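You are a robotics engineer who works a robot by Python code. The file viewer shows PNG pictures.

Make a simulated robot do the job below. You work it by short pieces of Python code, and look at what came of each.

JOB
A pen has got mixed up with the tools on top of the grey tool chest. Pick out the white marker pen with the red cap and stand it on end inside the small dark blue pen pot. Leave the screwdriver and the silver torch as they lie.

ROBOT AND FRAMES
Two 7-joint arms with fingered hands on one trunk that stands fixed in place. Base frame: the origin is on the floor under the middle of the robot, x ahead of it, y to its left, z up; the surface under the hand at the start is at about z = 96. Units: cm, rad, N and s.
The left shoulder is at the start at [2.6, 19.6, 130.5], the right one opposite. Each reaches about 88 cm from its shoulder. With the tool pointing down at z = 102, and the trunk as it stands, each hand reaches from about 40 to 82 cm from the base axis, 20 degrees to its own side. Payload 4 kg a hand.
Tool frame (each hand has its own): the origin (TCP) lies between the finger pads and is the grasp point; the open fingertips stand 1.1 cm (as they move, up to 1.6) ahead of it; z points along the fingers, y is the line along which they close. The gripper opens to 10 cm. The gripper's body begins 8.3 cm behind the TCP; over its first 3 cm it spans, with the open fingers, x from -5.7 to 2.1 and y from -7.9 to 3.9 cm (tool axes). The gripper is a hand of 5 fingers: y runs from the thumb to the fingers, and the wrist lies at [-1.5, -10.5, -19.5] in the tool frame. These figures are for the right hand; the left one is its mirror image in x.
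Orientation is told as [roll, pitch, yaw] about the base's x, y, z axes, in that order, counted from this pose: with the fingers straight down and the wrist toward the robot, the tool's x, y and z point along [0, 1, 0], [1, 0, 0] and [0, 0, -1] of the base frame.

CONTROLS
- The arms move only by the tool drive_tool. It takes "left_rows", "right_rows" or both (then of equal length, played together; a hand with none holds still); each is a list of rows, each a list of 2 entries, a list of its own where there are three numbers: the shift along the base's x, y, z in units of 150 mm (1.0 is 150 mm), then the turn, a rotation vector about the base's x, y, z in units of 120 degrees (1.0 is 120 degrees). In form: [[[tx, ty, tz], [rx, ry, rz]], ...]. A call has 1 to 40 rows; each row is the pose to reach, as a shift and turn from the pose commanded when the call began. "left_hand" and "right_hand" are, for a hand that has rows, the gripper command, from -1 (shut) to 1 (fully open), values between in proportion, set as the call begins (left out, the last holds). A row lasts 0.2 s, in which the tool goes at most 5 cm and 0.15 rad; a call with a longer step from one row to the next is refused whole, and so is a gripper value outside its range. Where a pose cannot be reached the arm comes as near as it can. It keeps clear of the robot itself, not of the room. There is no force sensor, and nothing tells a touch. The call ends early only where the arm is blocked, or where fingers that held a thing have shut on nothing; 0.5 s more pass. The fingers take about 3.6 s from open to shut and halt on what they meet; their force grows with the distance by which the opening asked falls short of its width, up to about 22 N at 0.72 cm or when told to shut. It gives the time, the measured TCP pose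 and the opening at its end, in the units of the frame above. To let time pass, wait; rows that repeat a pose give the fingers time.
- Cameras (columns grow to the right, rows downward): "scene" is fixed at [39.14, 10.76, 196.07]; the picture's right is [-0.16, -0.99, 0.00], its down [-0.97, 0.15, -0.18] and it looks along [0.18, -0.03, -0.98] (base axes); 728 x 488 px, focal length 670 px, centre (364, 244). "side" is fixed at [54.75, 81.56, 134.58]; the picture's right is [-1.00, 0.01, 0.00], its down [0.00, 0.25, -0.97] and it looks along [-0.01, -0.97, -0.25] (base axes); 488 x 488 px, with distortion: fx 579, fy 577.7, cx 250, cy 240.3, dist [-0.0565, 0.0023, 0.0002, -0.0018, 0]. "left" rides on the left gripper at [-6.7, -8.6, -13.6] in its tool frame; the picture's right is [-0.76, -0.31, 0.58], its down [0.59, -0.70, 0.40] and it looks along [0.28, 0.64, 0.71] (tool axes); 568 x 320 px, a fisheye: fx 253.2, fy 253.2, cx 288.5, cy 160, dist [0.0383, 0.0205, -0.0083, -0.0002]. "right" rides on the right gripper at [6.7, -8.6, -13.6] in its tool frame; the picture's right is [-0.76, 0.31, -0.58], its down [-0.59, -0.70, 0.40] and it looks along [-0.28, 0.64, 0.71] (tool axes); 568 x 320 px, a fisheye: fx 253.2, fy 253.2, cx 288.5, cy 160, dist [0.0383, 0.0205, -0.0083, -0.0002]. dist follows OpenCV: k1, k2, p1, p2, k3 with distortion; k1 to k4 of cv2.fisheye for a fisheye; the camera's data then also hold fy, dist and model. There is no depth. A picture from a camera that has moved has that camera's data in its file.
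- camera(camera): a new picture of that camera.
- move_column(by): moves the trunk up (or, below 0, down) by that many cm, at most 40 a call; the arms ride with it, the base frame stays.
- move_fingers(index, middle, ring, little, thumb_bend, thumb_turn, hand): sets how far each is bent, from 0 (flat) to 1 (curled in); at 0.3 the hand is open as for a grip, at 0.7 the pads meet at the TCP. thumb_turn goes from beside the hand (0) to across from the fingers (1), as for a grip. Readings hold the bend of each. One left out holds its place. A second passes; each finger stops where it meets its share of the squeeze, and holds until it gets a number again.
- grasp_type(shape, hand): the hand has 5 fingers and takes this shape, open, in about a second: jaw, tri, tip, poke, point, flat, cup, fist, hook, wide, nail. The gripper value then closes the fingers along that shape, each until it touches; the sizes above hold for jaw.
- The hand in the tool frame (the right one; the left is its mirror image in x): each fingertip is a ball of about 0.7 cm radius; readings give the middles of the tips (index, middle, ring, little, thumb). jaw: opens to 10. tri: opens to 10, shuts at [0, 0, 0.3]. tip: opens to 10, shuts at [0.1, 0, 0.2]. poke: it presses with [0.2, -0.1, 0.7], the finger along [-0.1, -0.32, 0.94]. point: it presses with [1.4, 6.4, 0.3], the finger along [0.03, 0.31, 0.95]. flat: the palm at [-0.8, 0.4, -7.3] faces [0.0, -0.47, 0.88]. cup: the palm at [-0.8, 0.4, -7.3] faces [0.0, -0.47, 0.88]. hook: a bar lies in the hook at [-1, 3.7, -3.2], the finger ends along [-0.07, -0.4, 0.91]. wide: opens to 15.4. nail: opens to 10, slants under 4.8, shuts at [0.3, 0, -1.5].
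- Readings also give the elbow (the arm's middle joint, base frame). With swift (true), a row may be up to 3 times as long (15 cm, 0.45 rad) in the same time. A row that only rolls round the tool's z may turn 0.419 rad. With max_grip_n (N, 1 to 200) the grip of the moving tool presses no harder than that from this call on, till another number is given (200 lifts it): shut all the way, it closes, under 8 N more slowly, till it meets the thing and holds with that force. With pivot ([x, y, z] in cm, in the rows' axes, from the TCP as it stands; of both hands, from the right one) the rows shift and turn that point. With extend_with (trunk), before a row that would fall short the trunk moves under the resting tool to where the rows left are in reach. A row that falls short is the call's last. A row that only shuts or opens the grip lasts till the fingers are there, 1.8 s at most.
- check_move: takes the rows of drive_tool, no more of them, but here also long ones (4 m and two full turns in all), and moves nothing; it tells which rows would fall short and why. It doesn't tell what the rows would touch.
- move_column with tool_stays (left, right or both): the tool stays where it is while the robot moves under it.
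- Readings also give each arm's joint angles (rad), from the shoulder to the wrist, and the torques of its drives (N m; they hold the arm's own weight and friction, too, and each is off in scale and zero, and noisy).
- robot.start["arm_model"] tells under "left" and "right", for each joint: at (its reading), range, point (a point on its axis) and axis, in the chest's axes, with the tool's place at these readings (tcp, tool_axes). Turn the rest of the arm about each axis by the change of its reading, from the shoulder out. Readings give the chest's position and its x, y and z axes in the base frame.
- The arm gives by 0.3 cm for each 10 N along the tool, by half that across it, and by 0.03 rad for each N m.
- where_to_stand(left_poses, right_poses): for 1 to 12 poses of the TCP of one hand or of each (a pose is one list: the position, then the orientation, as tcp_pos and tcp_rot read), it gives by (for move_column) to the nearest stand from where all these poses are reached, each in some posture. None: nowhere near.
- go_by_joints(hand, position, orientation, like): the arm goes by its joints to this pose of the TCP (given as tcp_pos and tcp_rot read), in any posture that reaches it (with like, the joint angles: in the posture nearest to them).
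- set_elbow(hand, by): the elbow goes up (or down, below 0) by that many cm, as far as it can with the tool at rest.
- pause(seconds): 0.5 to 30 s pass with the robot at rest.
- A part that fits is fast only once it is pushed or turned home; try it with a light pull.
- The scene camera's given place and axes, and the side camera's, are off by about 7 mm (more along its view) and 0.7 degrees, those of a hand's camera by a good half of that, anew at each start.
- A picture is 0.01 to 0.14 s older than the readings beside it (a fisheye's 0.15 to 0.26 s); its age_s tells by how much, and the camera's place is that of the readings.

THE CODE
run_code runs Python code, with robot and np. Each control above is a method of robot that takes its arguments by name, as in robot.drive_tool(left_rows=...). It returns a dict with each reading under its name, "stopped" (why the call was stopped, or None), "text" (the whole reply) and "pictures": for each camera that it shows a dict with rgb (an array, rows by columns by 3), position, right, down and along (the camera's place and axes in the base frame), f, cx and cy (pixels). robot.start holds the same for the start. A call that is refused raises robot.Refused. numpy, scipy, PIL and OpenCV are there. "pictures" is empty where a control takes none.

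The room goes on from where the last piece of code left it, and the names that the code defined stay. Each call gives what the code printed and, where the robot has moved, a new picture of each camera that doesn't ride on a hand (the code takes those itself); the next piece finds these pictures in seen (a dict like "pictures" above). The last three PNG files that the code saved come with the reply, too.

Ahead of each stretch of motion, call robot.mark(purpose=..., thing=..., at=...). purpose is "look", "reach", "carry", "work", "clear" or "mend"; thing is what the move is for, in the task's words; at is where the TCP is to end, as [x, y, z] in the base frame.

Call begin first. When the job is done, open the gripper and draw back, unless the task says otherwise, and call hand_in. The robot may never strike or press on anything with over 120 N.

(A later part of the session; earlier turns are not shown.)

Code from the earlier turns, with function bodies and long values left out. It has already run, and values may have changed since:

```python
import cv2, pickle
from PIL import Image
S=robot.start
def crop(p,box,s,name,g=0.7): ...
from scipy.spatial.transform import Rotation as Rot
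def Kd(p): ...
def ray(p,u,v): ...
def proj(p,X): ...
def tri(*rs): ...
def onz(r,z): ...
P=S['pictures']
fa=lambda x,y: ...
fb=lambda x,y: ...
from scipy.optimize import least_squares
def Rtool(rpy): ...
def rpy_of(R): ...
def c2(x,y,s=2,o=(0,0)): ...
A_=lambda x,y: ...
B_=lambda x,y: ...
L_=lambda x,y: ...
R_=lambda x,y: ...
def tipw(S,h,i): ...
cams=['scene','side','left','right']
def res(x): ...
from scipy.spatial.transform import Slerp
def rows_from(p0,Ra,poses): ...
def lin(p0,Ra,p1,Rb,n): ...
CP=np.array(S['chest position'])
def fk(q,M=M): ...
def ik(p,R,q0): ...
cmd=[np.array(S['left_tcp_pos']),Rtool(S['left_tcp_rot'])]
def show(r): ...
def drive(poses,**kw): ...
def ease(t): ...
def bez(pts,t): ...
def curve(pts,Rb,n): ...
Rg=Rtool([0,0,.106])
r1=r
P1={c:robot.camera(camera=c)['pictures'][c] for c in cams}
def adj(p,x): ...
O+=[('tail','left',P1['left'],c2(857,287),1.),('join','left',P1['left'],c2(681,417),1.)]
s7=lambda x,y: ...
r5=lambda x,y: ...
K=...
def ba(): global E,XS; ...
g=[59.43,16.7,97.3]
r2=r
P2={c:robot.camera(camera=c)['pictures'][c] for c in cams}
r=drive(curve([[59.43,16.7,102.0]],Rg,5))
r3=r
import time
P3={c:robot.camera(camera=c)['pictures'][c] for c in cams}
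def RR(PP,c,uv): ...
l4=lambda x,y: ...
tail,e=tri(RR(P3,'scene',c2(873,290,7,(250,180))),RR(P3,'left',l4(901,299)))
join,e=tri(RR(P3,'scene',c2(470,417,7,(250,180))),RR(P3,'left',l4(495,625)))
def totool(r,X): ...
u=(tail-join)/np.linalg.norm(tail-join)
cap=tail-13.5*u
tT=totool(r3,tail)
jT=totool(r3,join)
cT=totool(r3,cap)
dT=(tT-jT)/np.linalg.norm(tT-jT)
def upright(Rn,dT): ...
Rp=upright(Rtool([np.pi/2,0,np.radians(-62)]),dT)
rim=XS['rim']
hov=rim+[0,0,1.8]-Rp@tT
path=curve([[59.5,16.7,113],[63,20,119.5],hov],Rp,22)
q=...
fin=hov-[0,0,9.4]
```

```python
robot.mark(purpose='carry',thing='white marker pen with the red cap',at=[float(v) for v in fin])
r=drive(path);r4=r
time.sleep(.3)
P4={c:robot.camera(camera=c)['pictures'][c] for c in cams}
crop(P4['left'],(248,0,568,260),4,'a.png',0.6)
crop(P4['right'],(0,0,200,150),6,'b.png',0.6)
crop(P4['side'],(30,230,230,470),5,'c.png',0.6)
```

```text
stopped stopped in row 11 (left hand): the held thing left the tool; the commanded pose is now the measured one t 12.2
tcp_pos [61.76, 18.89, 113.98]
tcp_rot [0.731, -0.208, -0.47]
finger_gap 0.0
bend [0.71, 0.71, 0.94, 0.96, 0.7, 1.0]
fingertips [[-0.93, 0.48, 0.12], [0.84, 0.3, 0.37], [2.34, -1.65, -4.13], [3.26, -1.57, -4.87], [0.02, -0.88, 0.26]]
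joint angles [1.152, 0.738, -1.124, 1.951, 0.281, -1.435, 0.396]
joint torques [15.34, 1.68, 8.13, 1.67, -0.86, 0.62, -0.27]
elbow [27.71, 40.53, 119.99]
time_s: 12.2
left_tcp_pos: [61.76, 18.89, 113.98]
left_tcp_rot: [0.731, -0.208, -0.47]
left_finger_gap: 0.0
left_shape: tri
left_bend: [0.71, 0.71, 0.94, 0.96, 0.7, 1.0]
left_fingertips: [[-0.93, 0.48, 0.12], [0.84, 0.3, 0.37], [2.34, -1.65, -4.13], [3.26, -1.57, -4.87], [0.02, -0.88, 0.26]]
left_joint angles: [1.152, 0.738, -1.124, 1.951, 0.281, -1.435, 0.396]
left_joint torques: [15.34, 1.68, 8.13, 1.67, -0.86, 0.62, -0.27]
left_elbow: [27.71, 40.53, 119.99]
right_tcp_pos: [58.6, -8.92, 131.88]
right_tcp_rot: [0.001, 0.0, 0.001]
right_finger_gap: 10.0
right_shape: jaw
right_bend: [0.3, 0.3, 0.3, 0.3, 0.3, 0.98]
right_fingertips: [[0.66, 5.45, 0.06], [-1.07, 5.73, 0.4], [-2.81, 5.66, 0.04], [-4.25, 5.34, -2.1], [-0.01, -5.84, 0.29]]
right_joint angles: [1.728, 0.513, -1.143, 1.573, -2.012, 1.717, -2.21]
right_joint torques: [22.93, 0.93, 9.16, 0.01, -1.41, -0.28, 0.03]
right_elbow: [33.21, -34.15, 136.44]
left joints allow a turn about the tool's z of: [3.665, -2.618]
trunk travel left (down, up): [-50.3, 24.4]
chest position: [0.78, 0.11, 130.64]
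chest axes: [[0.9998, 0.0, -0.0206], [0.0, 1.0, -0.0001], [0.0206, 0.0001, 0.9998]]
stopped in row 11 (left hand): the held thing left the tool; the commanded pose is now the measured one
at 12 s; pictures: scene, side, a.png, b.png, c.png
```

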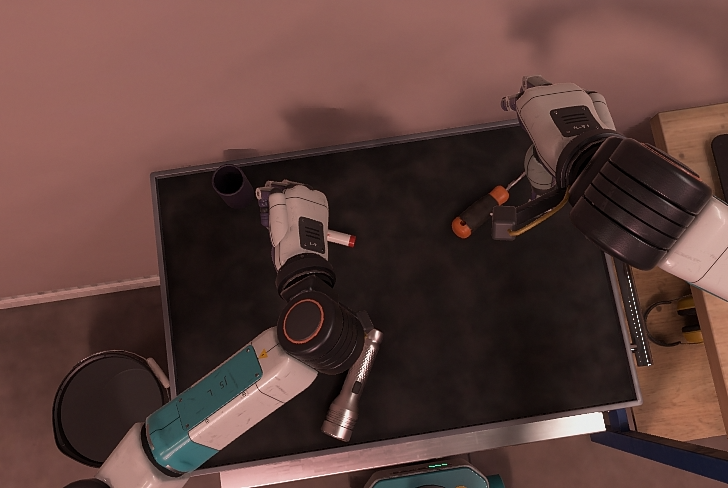

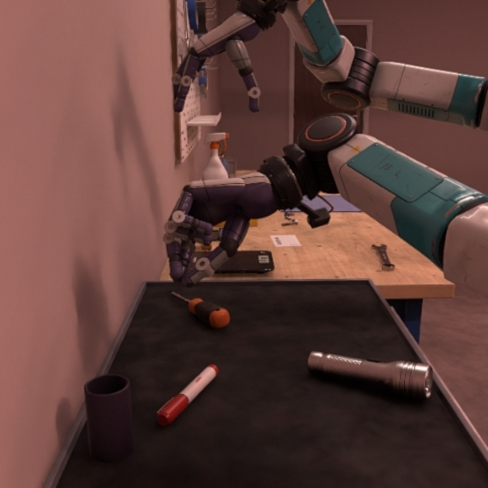

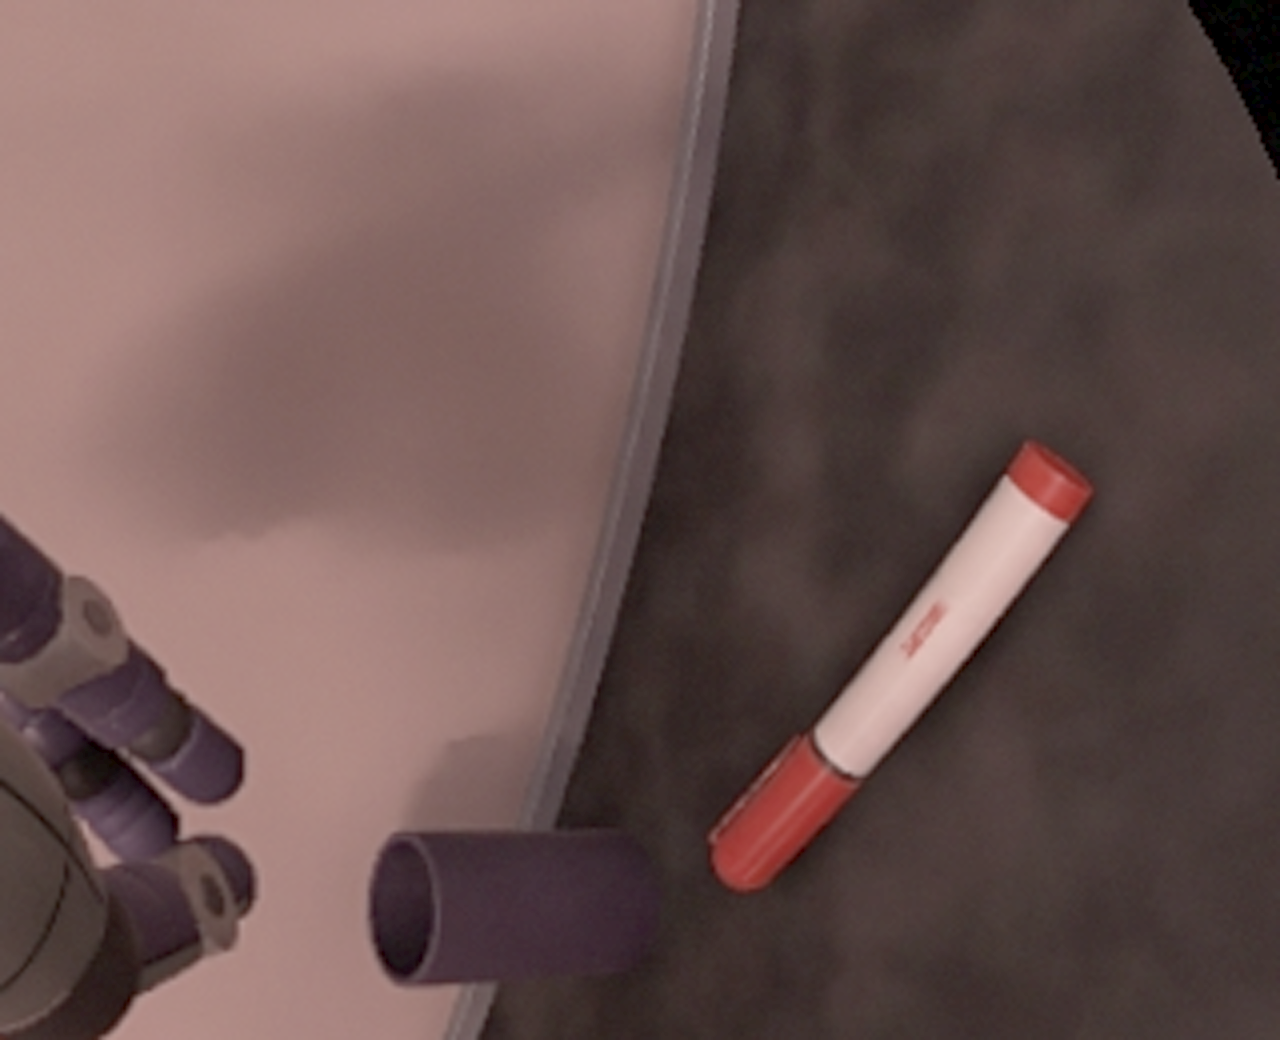

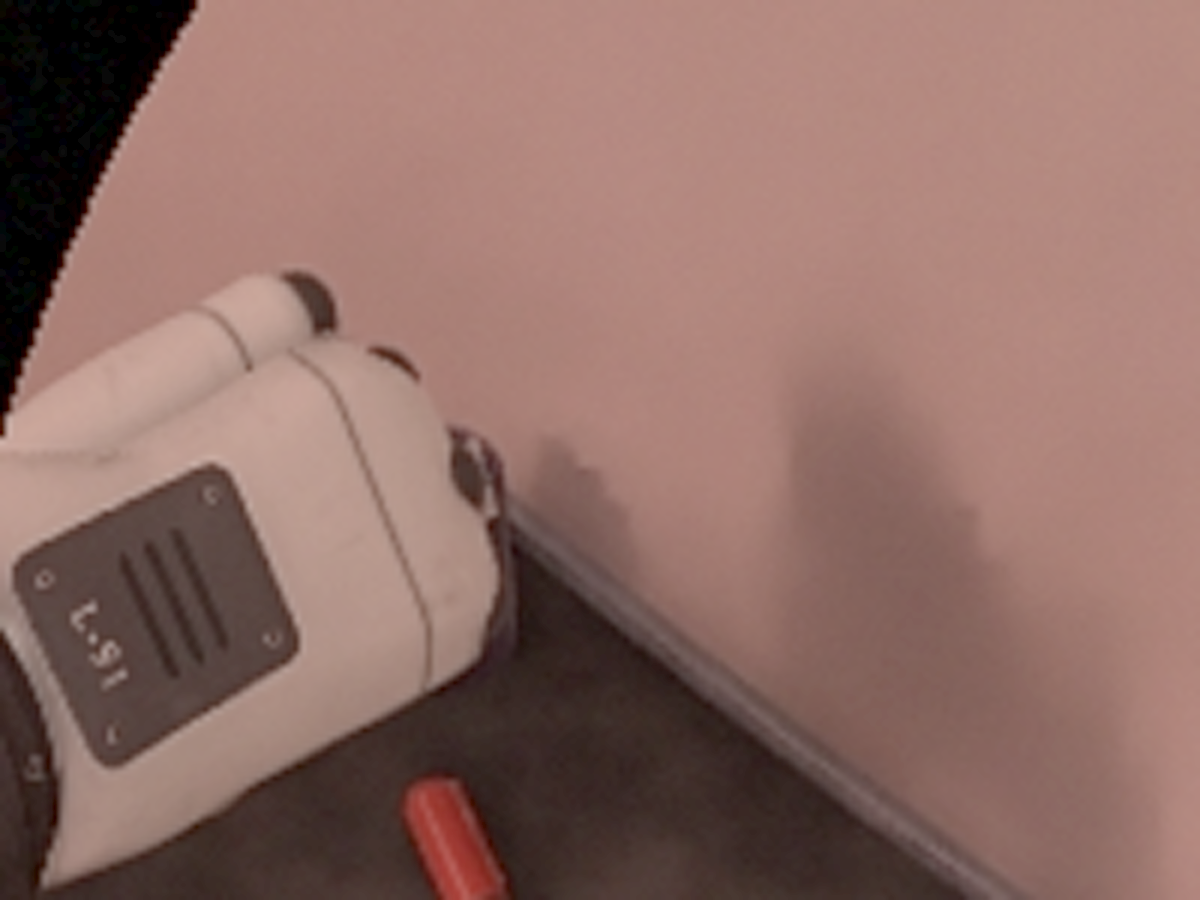

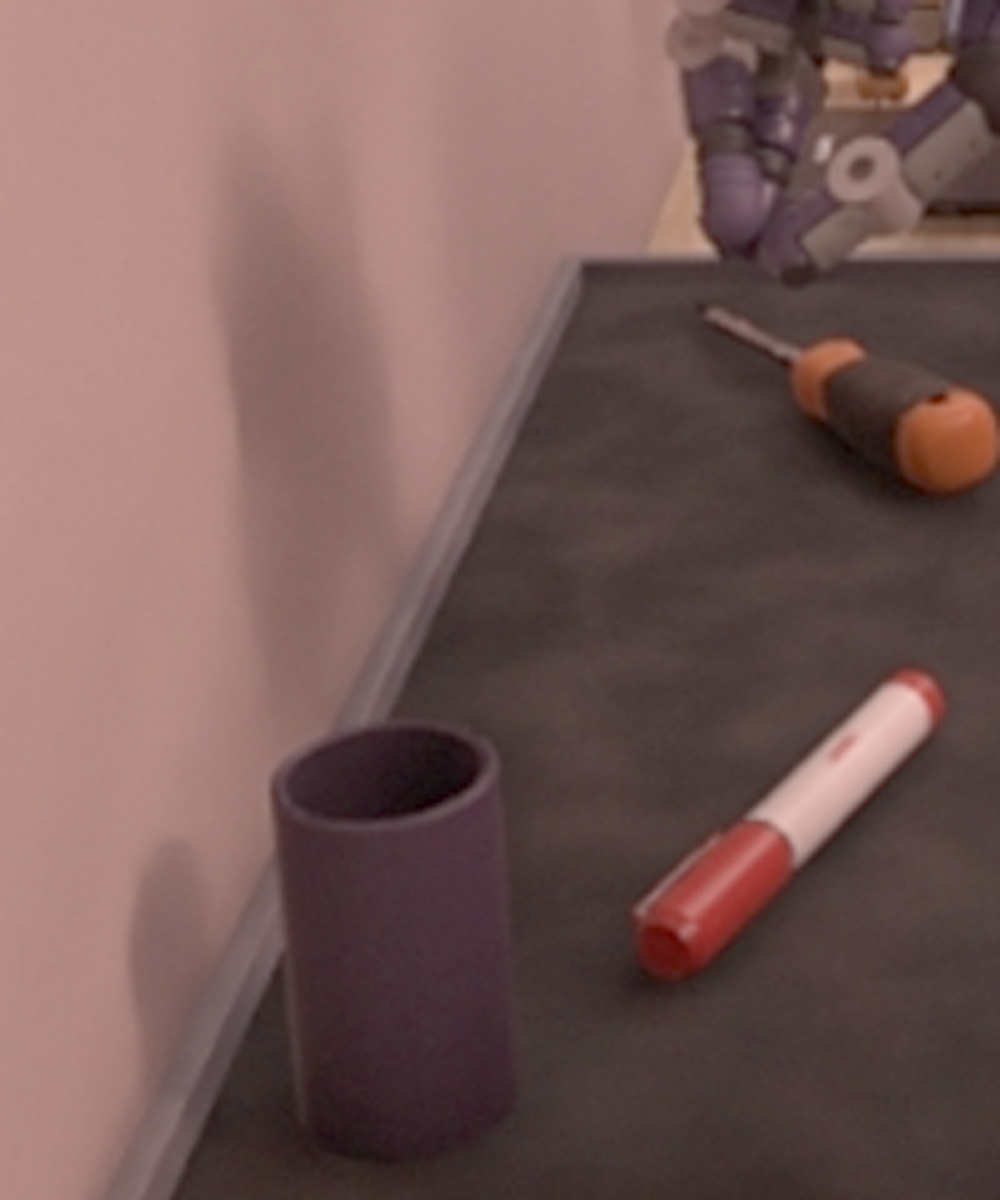

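```python
cmd=[np.array(r4['left_tcp_pos']),Rtool(r4['left_tcp_rot'])]
def avg(c,n=4):
    ps=[robot.camera(camera=c)['pictures'][c] for i in range(n)]
    p=dict(ps[-1]);p['rgb']=np.mean([q['rgb'].astype(float) for q in ps],0).astype(np.uint8);return p
P5={c:avg(c) for c in cams}
crop(P5['left'],(330,95,540,255),6,'a.png',0.5)
crop(P5['side'],(70,350,240,475),7,'b.png',0.5)
a=cv2.resize(P5['scene']['rgb'][215:265,310:380],None,fx=8,fy=8,interpolation=cv2.INTER_CUBIC)
b=cv2.resize(P2['scene']['rgb'][210:260,310:380],None,fx=8,fy=8,interpolation=cv2.INTER_CUBIC)
c=cv2.resize(P5['right']['rgb'][115:215,55:125],None,fx=8,fy=8,interpolation=cv2.INTER_CUBIC)
crop(np.hstack([np.vstack([a,b]),c]),(0,0,1120,800),1,'c.png',.6)
```

```text
at 12 s; pictures: a.png, b.png, c.png
```

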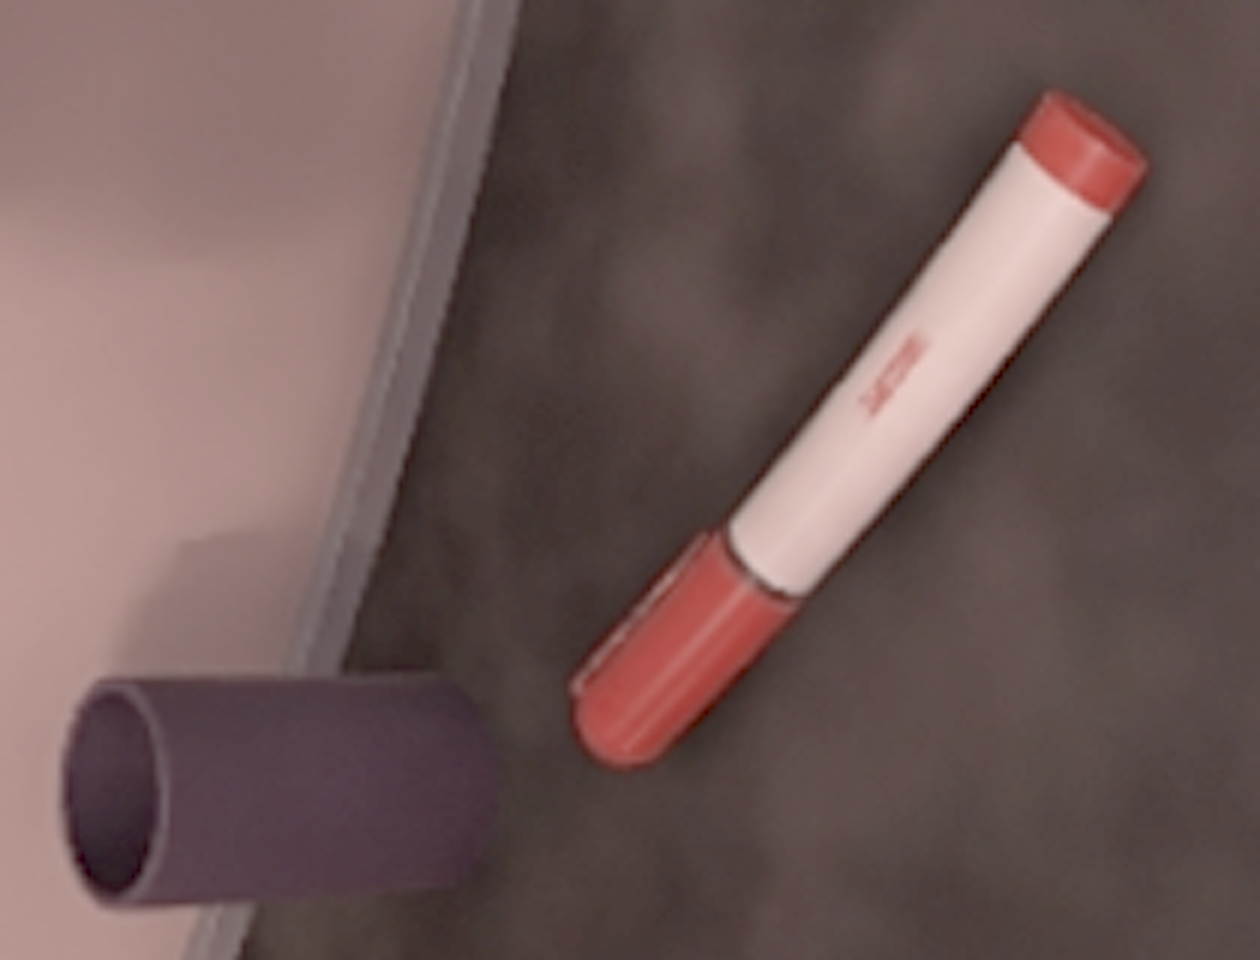

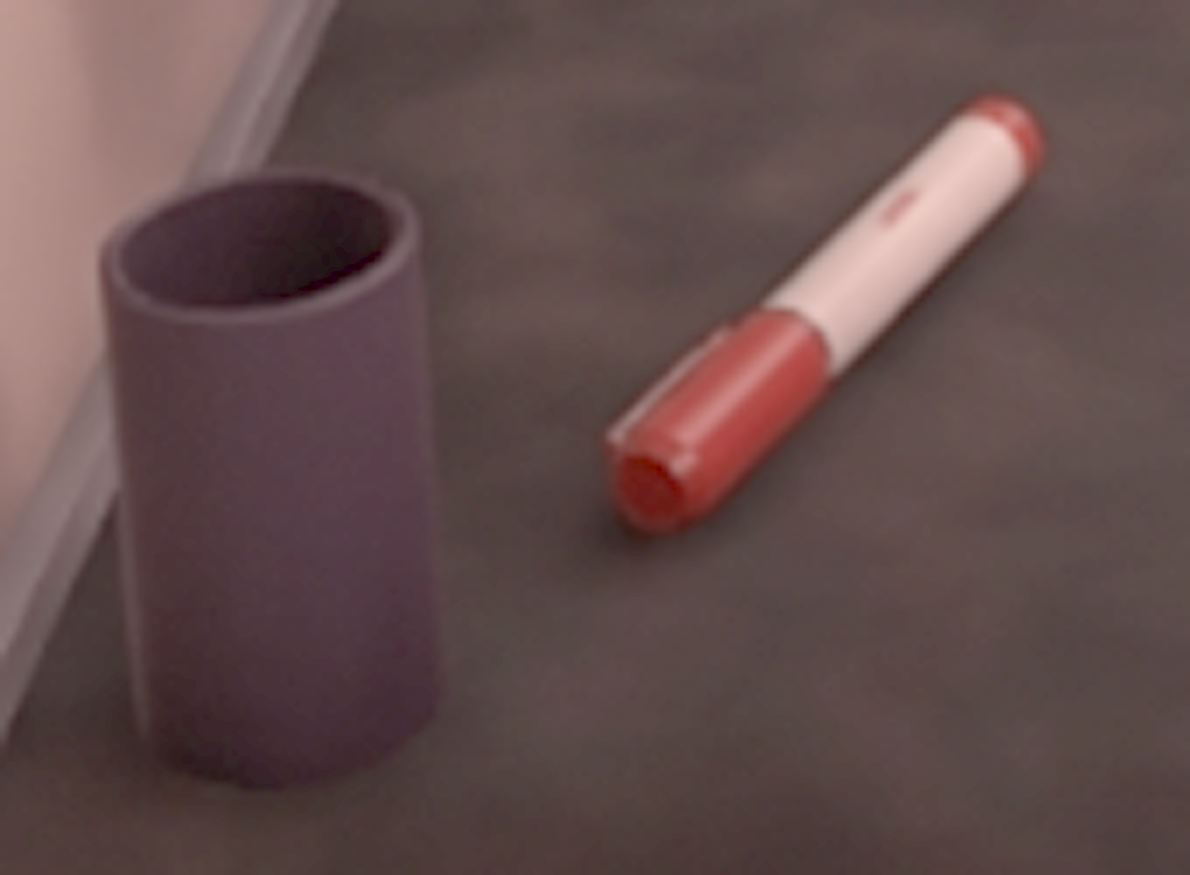

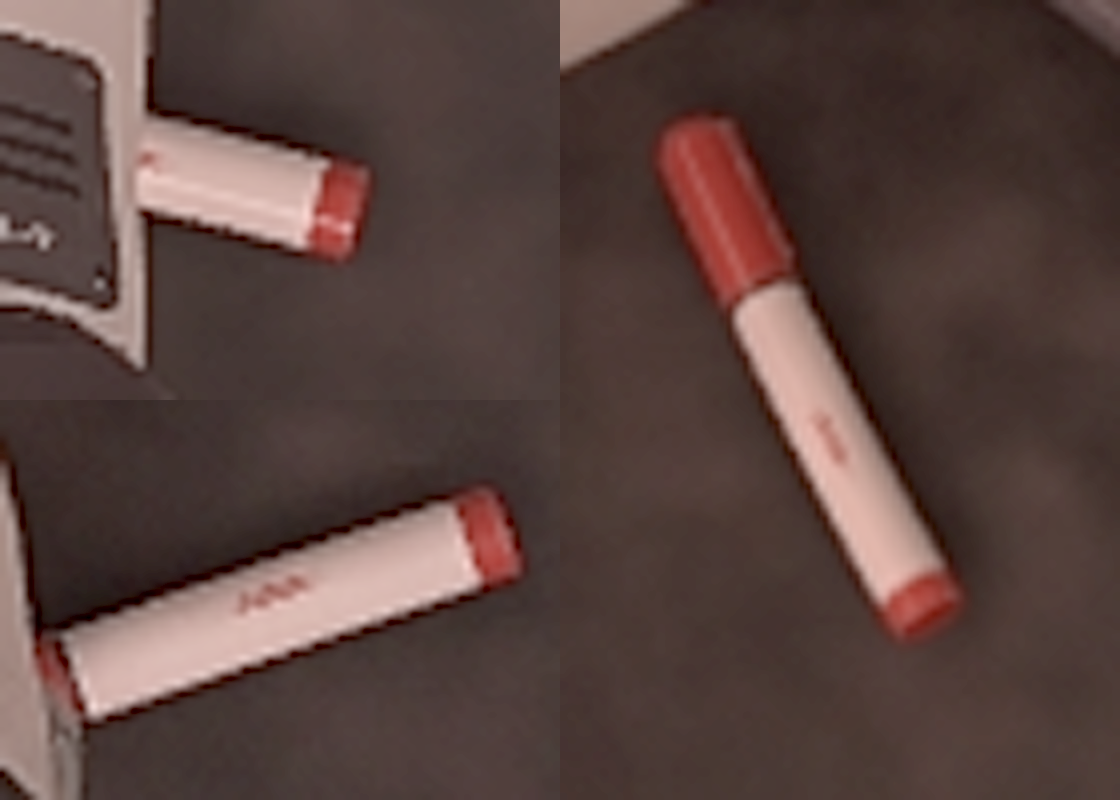

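```python
l6=lambda x,y:c2(x,y,6,(330,95));s7b=lambda x,y:c2(x,y,7,(70,350));r8=lambda x,y:c2(x-560,y,8,(55,115))
O+=[('rim','left',P5['left'],l6(115,793),.6),
('tail2','left',P5['left'],l6(1103,124),.6),('tail2','scene',P5['scene'],c2(362,214,8,(310,215)),.5),('tail2','right',P5['right'],r8(932,619),.5),('tail2','side',P5['side'],s7b(1004,133),.7),
('cap2','side',P5['side'],s7b(648,487),.5),('cap2','left',P5['left'],l6(604,748),1.),('cap2','right',P5['right'],r8(689,128),.7),
('join2','left',P5['left'],l6(765,561),.6),('join2','right',P5['right'],r8(767,302),.6),('join2','side',P5['side'],s7b(789,349),.7),
('logo2','left',P5['left'],l6(895,374),.6),('logo2','right',P5['right'],r8(831,440),.5),('logo2','side',P5['side'],s7b(897,208),.5),
('tailP2','left',P2['left'],l4(893,273),.7),('tailP2','scene',P2['scene'],c2(512,128,8,(310,210)),.5),
('logoP2','left',P2['left'],l4(663,433),.7),('logoP2','scene',P2['scene'],c2(270,196,8,(310,210)),.5),
('logo','left',P1['left'],c2(566+950,250+450,4),.7),('logo','scene',P['scene'],c2(774,247,12,(280,215)),.5),('logo','side',P['side'],c2(295,291,12,(180,345)),.5),('logo','right',P['right'],R_(411,823),.5),
('base','left',P5['left'],l6(440,782),1.),('base','side',P5['side'],s7b(295,705),.8)]
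ba()
print(np.linalg.norm(XS['cap2']-XS['tail2']))
q=adj(P5['left'],E['left'])
a=ray(q,*l6(1016,143))[1];b=ray(q,*l6(1113,216))[1];print('dia',np.arccos(a@b)*np.linalg.norm(XS['tail2']-q['position']))
a=ray(q,*l6(115,677))[1];b=ray(q,*l6(115,909))[1];print('pot dia',np.arccos(a@b)*np.linalg.norm(XS['rim']-q['position']))
```

```text
112.13541824804688
scene [ 0.21 -0.29 -1.4 ] [ 0.87 -0.02 -0.93]
side [ 0.03 -0.23  0.64] [-0.35 -0.21  0.69]
left [-0.11 -0.29 -0.62] [-0.93 -0.17 -0.77]
right [-0.59  1.06  0.12] [ 0.52 -0.2   0.42]
rim [ 69.4   25.76 104.5 ] [0.09 0.09 0.12]
capend [59.07 19.18 97.33] [0.08 0.1  0.13]
tail [60.62  5.61 97.43] [0.09 0.09 0.15]
join [59.55 14.33 97.28] [0.12 0.09 0.27]
cFL [74.54 38.98 96.73] [0.25 0.24 0.47]
cFR [ 74.34 -27.76  97.85] [0.22 0.33 0.29]
cNR [ 29.32 -29.44  96.8 ] [0.22 0.32 0.33]
sbutt [59.   -7.55 98.14] [0.11 0.12 0.18]
stip [ 68.52 -21.91  97.58] [0.18 0.26 0.25]
ttail [45.65  7.7  97.8 ] [0.09 0.12 0.17]
thead [31.43 15.41 98.28] [0.11 0.16 0.18]
tail2 [59.18  9.07 97.42] [0.08 0.1  0.13]
cap2 [64.44 21.76 97.69] [0.08 0.11 0.11]
join2 [62.59 17.27 97.63] [0.09 0.09 0.11]
logo2 [60.88 13.5  98.27] [0.08 0.09 0.1 ]
tailP2 [61.21  5.62 97.45] [0.14 0.08 0.25]
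logoP2 [60.41 10.24 98.11] [0.15 0.07 0.28]
logo [60.21 10.24 98.05] [0.07 0.07 0.11]
base [69.52 25.96 96.55] [0.12 0.15 0.14]
side [0.12 0.69]
side [0.35 1.77]
side [0.42 2.41]
left [2.27 4.07]
left [1.86 1.87]
left [1.26 1.99]
right [-1.3  1.1]
right [-0.25  0.81]
right [-0.07  2.67]
side [-0.47  0.8 ]
side [0.02 1.41]
right [0.1  0.51]
right [ 0.2  -0.36]
left [-0.16  1.28]
left [-0.28 -0.09]
left [-3.35  0.06]
13.743731164431688
dia 1.698245128460635
pot dia 4.61178434140345
at 12 s; pictures: none, as the robot has not moved
```

```python
for PP in (P4,P5):print(PP['left']['position'],PP['left']['along']*100,PP['left']['right']*100,PP['right']['position'],PP['right']['along']*100)
print(robot.camera(camera='left')['text'])
def ba2(sp=.08,sr=.004,verbose=True):
    global E,XS,EP
    names=list(dict.fromkeys(o[0] for o in O))
    pics=list(dict.fromkeys([id(o[2]) for o in O if o[1] in('left','right')]))
    X0=np.array([tri(*[ray(p,*uv) for m,c,p,uv,s in O if m==n])[0] for n in names])
    n0=24+6*len(pics)
    def res(x,pr=False):
        r=[];D={}
        for i,c in enumerate(cams):
            d=x[6*i:6*i+6];D[c]=d;k=1 if i<2 else .6
            r+=list(d[:3]/(np.array([.45,.45,.8])*k))+list(d[3:]/(.009*k))
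        DP=dict(zip(pics,x[24:n0].reshape(-1,6)))
        for d in DP.values(): r+=list(d[:3]/sp)+list(d[3:]/sr)
        X=dict(zip(names,x[n0:].reshape(-1,3)))
        for n,c,p,uv,s in O:
            e=(proj(adj(p,D[c]+DP.get(id(p),0)),X[n])[0]-uv);r+=list(e/s)
            if pr and np.abs(e).max()>1:print(' ',n,c,e)
        for c,p,Xi,uv,s in K:
            e=(proj(adj(p,D[c]),Xi)[0]-uv);r+=list(e/s)
            if pr and np.abs(e).max()>1:print('  K',c,e)
        if pr:
            for d in DP.values():print(d[:3],np.degrees(d[3:]))
        return np.array(r)
    sol=least_squares(res,np.r_[np.zeros(n0),X0.ravel()],loss='soft_l1',f_scale=1.5,x_scale='jac',max_nfev=40)
    sg=np.sqrt(np.diag(np.linalg.inv(sol.jac.T@sol.jac)))
    E={c:sol.x[6*i:6*i+6] for i,c in enumerate(cams)};XS=dict(zip(names,sol.x[n0:].reshape(-1,3)))
    print(sol.cost);res(sol.x,True)
    for c in cams:print(c,E[c][:3],np.degrees(E[c][3:]))
    for n,s in zip(names,sg[n0:].reshape(-1,3)):print(n,XS[n],s)
ba2()
```

```text
[ 47.03  10.58 117.86] [ 93.39  29.58 -20.1 ] [-17.5  -11.22 -97.81] [ 50.14  -2.32 145.68] [ 64.01 -28.25 -71.44]
[ 47.03  10.58 117.86] [ 93.39  29.58 -20.1 ] [-17.5  -11.22 -97.81] [ 50.14  -2.32 145.68] [ 64.01 -28.25 -71.44]
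taken
51.05243862152557
  rim left [ 1.08 -0.31]
  sbutt right [-1.14  0.13]
  ttail right [ 0.9  -1.29]
  tail2 scene [-1.08  0.38]
  K side [0.29 1.31]
  K left [1.5  2.56]
  K left [0.13 1.33]
  K right [0.49 1.98]
  K left [-0.79 -1.14]
  K left [-2.34 -0.59]
[-0.02  0.    0.04] [ 0.13 -0.29  0.21]
[-0.02 -0.    0.02] [ 0.04  0.1  -0.03]
[-0.03 -0.04  0.  ] [ 0.12 -0.08  0.  ]
[ 0.05 -0.05 -0.07] [-0.13  0.72 -1.51]
[-0.01 -0.01 -0.01] [ 0.07 -0.14  0.07]
[-0.    0.03 -0.01] [-0.06  0.02  0.03]
scene [ 0.1  -0.26 -0.97] [ 0.84 -0.05 -0.28]
side [-0.29 -0.35  0.46] [-0.54  0.04  0.6 ]
left [-0.15  0.05 -0.26] [-0.33  0.06 -0.22]
right [-0.66  0.91  0.14] [-0.01 -0.14  0.6 ]
rim [ 69.53  25.67 104.21] [0.1  0.11 0.11]
capend [59.13 19.27 97.18] [0.09 0.11 0.13]
tail [60.58  5.78 97.26] [0.1  0.13 0.15]
join [59.64 14.46 97.1 ] [0.13 0.11 0.27]
cFL [74.8  38.83 96.71] [0.25 0.23 0.42]
cFR [ 74.26 -28.16  97.4 ] [0.23 0.38 0.3 ]
cNR [ 29.04 -28.79  96.75] [0.22 0.34 0.34]
sbutt [58.86 -7.45 97.87] [0.13 0.17 0.19]
stip [ 68.38 -22.22  97.1 ] [0.2  0.3  0.27]
ttail [45.62  7.97 97.67] [0.1  0.15 0.16]
thead [31.55 15.97 98.38] [0.12 0.16 0.17]
tail2 [59.12  9.11 97.24] [0.09 0.14 0.14]
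cap2 [64.49 21.65 97.41] [0.09 0.14 0.12]
join2 [62.59 17.12 97.33] [0.1  0.13 0.13]
logo2 [60.86 13.4  98.02] [0.09 0.13 0.11]
tailP2 [61.25  5.77 96.89] [0.17 0.13 0.37]
logoP2 [60.45 10.46 97.68] [0.17 0.11 0.38]
logo [60.22 10.36 97.9 ] [0.08 0.1  0.11]
base [69.63 25.63 96.07] [0.12 0.17 0.16]
at 12 s; pictures: none, as the robot has not moved
```

```python
for rr,PP in((S,P),(r1,P1),(r2,P2),(r3,P3),(r4,P5)):
    R=Rtool(rr['left_tcp_rot']);p=PP['left']
    a,b,_=fk(rr['left_joint angles'])
    print(totool(rr,p['position']),100*R.T@p['along'],100*R.T@p['right'],'fk',a+np.array(rr['chest position'])-CP-rr['left_tcp_pos'],np.degrees(Rot.from_matrix(b@R.T).as_rotvec()))
def over(p,c,pts,box,s,name,g=.5,rad=None):
    q=adj(p,E[c]);x0,y0,x1,y1=box
    im=cv2.resize(p['rgb'][y0:y1,x0:x1],None,fx=s,fy=s,interpolation=cv2.INTER_CUBIC)
    im=(255*(im/255.)**g).astype(np.uint8)
    for X in pts:
        u=(proj(q,X)[0]+.5-[x0,y0])*s
        cv2.circle(im,(int(u[0]),int(u[1])),2,(0,255,0),-1)
        if rad:cv2.circle(im,(int(u[0]),int(u[1])),int(rad*s*q['f']/((X-q['position'])@q['along'])),(0,255,0),1)
    Image.fromarray(im).save(name)
over(P5['side'],'side',[tipw(r4,'left',i) for i in range(5)],(150,190,270,300),9,'a.png',rad=.7)
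over(P2['side'],'side',[tipw(r2,'left',i) for i in range(5)],(160,340,260,430),11,'b.png',rad=.7)
over(P3['side'],'side',[tipw(r3,'left',i) for i in range(5)],(160,310,260,400),11,'c.png',rad=.7)
```

```text
[ -6.71  -8.35 -13.67] [28.39 63.89 71.51] [-75.68 -30.86  57.61] fk [-0.01  0.17  0.02] [0.07 0.05 0.02]
[ -6.72  -8.48 -13.53] [28.42 64.24 71.18] [-75.48 -30.78  57.92] fk [-0.02  0.17  0.03] [ 0.06 -0.07  0.01]
[ -6.75  -8.36 -13.53] [28.5  64.01 71.36] [-75.64 -30.71  57.76] fk [-0.    0.12 -0.08] [0.1  0.06 0.05]
[ -6.73  -8.51 -13.57] [28.49 64.19 71.19] [-75.6  -30.61  57.86] fk [-0.04  0.25  0.02] [ 0.11 -0.03  0.08]
[ -6.66  -8.37 -13.67] [28.36 64.21 71.23] [-75.79 -30.49  57.66] fk [0.01 0.   0.14] [-0.01 -0.06  0.02]
at 12 s; pictures: a.png, b.png, c.png
```

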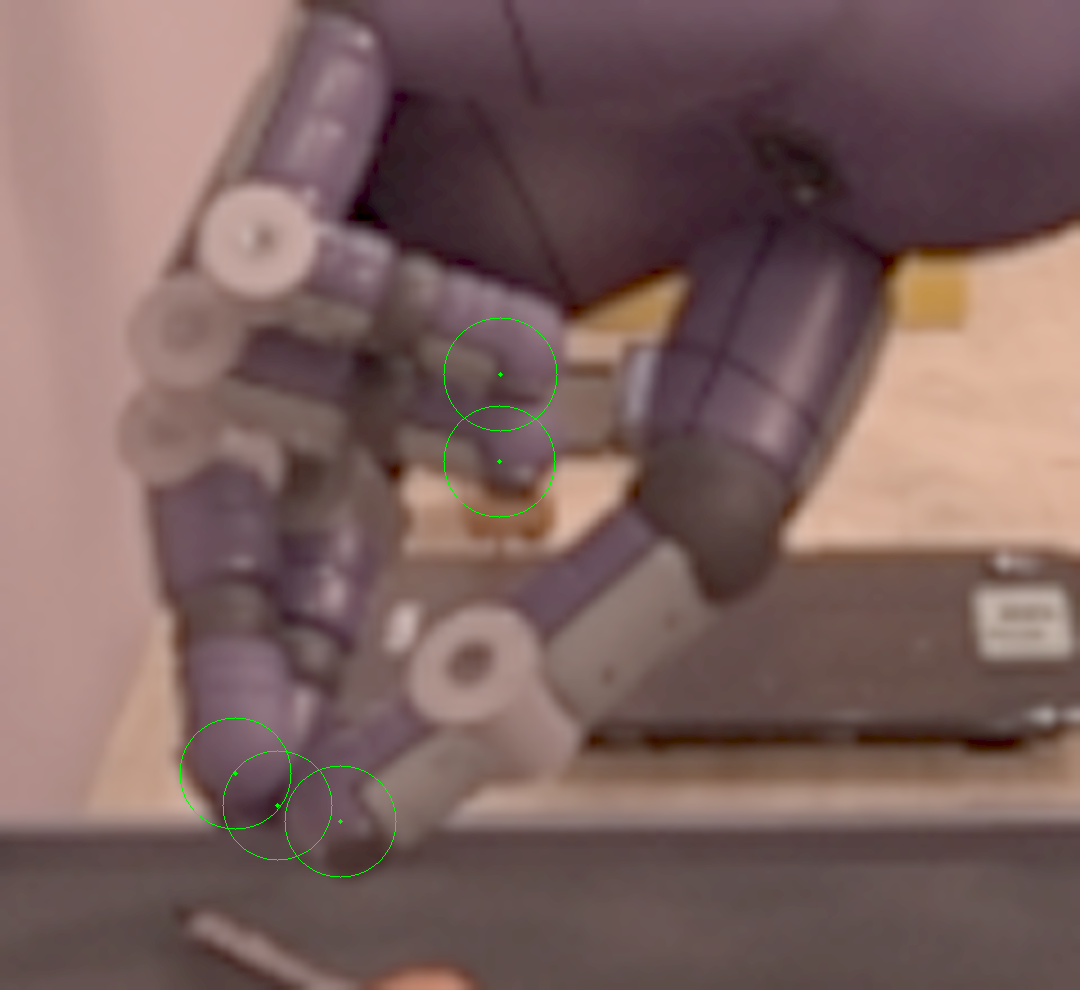

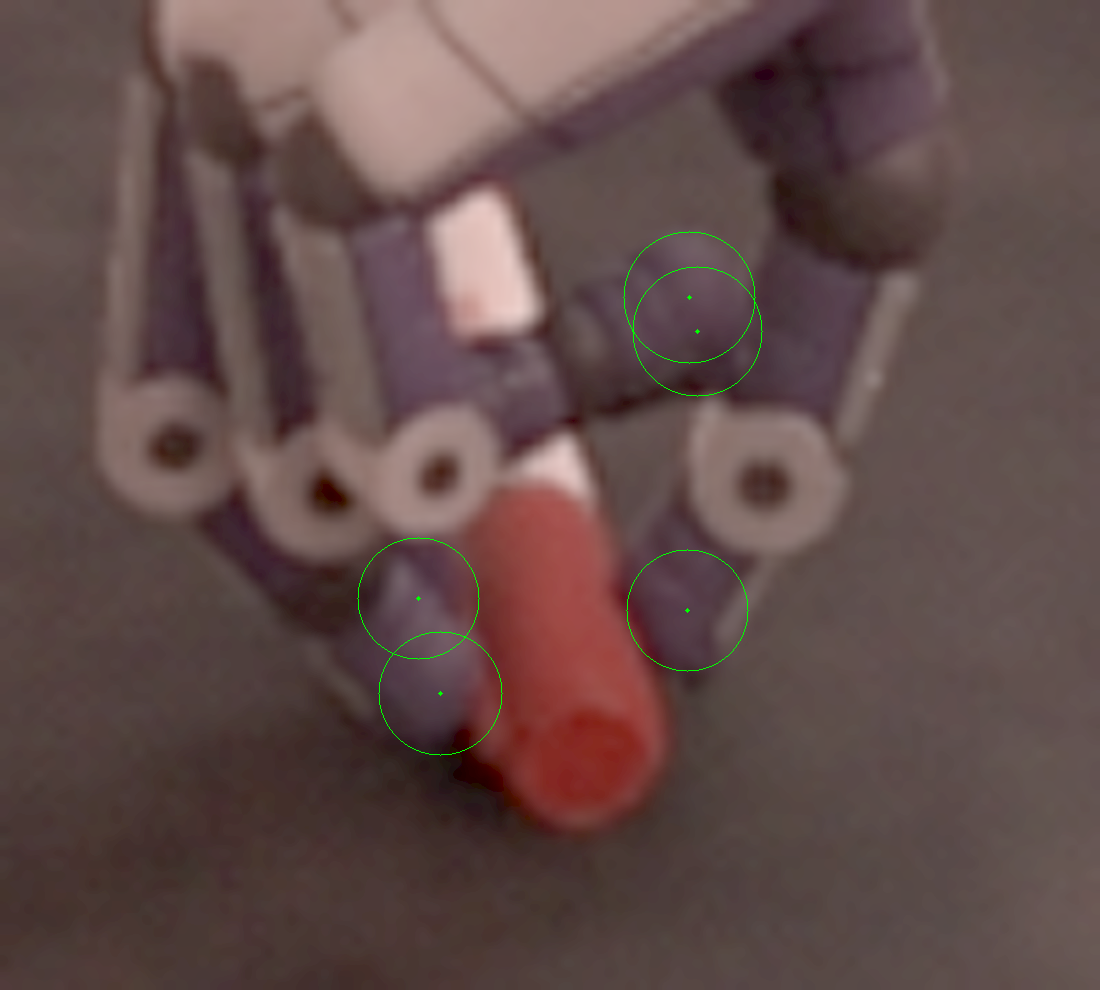

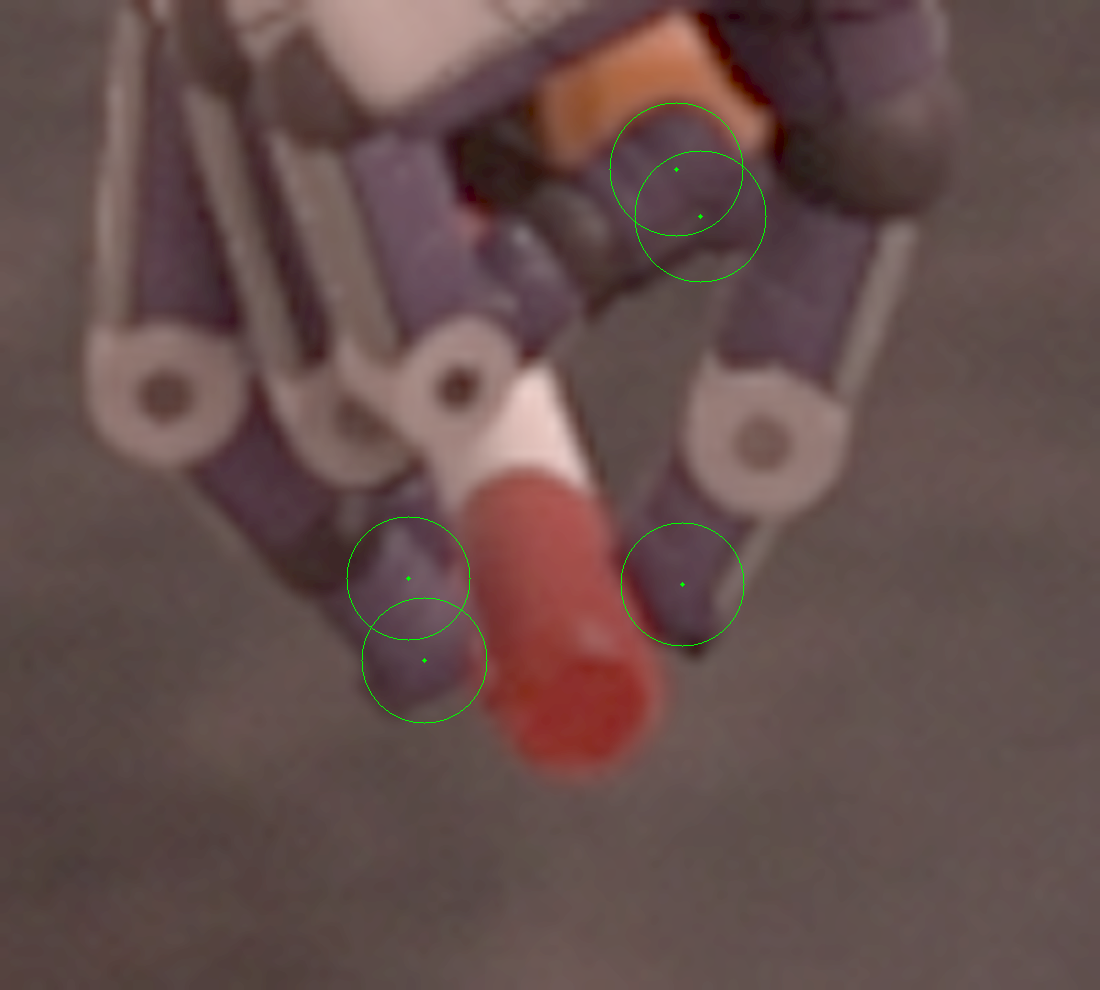

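```python
O=[o for o in O if o[2] is not P5['left'] and o[0]!='base']
ba2()
qs=adj(P5['side'],E['side'])
o,d=ray(qs,*s7b(295,705));print('pot base z',o+d*(XS['rim'][1]-o[1])/d[1])
o,d=ray(qs,*c2(590,768,11,(160,340)));print('P2 cap',o+d*(19.25-o[1])/d[1])
X,e=tri(RR(P3,'scene',c2(8,330,7,(250,180))),RR(P3,'side',c2(415,280,7,(130,270))));print('knuckle',totool(r3,X),e)
X,e=tri(RR(P3,'scene',c2(30,440,7,(250,180))),RR(P3,'side',c2(550,300,7,(130,270))));print('edge',totool(r3,X),e)
u2=XS['cap2']-XS['tail2'];print(np.linalg.norm(u2));u2[2]=0;u2/=np.linalg.norm(u2)
yaw2=np.arctan2(-u2[0],u2[1]);g2=XS['cap2']-3.3*u2;g2[2]=96.9
Rg2=Rtool([np.radians(3.5),0,yaw2]);print(yaw2,g2,'rim in tool',Rg2.T@(XS['rim']-g2), 'tool x',Rg2[:,0])
```

```text
31.489417593473252
  tail scene [-1.02  0.07]
  sbutt right [-1.15  0.14]
  ttail right [ 0.86 -1.41]
  K side [0.44 1.07]
  K left [1.43 2.22]
  K left [-0.07  1.35]
  K right [0.55 2.03]
  K left [-0.82 -1.25]
  K left [-1.92 -0.36]
[-0.01  0.    0.02] [ 0.02 -0.13 -0.01]
[-0.02 -0.01  0.02] [ 0.05  0.05 -0.01]
[-0.01 -0.05 -0.01] [ 0.14 -0.01 -0.03]
[-0.  0. -0.] [-0.01 -0.03 -0.02]
[ 0.02  0.02 -0.02] [-0.02  0.09  0.03]
scene [ 0.02 -0.22 -0.88] [ 0.86 -0.01 -0.31]
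side [-0.24 -0.29  0.51] [-0.51  0.01  0.54]
left [-0.1   0.18 -0.09] [-0.05 -0.1   0.  ]
right [-0.67  0.91  0.15] [ 0.   -0.12  0.55]
rim [ 69.47  25.73 104.19] [0.1  0.12 0.12]
capend [59.11 19.27 97.17] [0.09 0.12 0.13]
tail [60.56  5.82 97.25] [0.1  0.13 0.15]
join [59.64 14.46 97.12] [0.13 0.11 0.26]
cFL [74.72 38.77 96.8 ] [0.25 0.22 0.41]
cFR [ 74.26 -28.12  97.39] [0.23 0.38 0.3 ]
cNR [ 29.07 -28.76  96.79] [0.21 0.34 0.34]
sbutt [58.85 -7.43 97.85] [0.13 0.17 0.19]
stip [ 68.37 -22.19  97.09] [0.2  0.3  0.26]
ttail [45.62  8.   97.68] [0.1  0.14 0.15]
thead [31.58 16.01 98.41] [0.12 0.16 0.17]
tail2 [59.14  8.95 97.2 ] [0.09 0.12 0.14]
cap2 [64.48 21.48 97.28] [0.1  0.18 0.15]
join2 [62.56 16.91 97.15] [0.1  0.17 0.15]
logo2 [60.85 13.22 97.9 ] [0.09 0.16 0.13]
tailP2 [61.28  5.8  96.7 ] [0.17 0.13 0.36]
logoP2 [60.46 10.48 97.58] [0.17 0.11 0.37]
logo [60.2  10.38 97.9 ] [0.08 0.1  0.12]
pot base z [69.55 25.73 96.1 ]
P2 cap [58.63 19.25 97.11]
knuckle [ 5.64  1.69 -9.27] [0.22, 0.22]
edge [ 5.75 -0.37 -8.87] [0.21, 0.21]
13.619184312657232
-0.40290380857905217 [63.19 18.44 96.9 ] rim in tool [ 9.59  2.92 -6.72] tool x [0.39 0.92 0.06]
at 12 s; pictures: none, as the robot has not moved
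```

```python
g2[2]=96.95
robot.mark(purpose='mend',thing='white marker pen with the red cap',at=[float(v) for v in g2])
n=15;s=Slerp([0,1],Rot.from_matrix([cmd[1],Rg2]))
path=[(bez([cmd[0],g2+[-.6,-.3,11],g2+[0,0,4],g2],ease(t)),s(ease(min(1,t/.7))).as_matrix()) for t in np.arange(1,n+1)/n]
r=drive(path,left_hand=-0.32,max_grip_n=6);r5_=r
P6={c:robot.camera(camera=c)['pictures'][c] for c in cams}
crop(P6['left'],(220,80,460,280),5,'a.png',0.5)
over(P6['side'],'side',[tipw(r,'left',i) for i in (0,1,4)],(130,350,230,440),11,'b.png',rad=.7)
print([tipw(r,'left',i) for i in (0,1,4)])
```

```text
stopped None t 15.7
tcp_pos [63.19, 18.34, 97.18]
tcp_rot [0.062, -0.002, -0.403]
finger_gap 3.39
bend [0.57, 0.56, 0.94, 0.96, 0.57, 1.0]
fingertips [[-0.98, 2.46, 0.34], [0.77, 2.47, 0.42], [2.34, -1.65, -4.13], [3.26, -1.57, -4.87], [0.03, -2.47, 0.3]]
joint angles [0.962, 0.682, -0.99, 1.484, 0.866, -1.047, 0.262]
joint torques [14.32, 2.18, 6.37, 2.2, -0.06, 0.54, -0.33]
elbow [26.56, 39.09, 115.3]
[array([65.08, 16.49, 96.78]), array([65.77, 18.1 , 96.81]), array([60.94, 19.35, 96.88])]
at 16 s; pictures: scene, side, a.png, b.png
```

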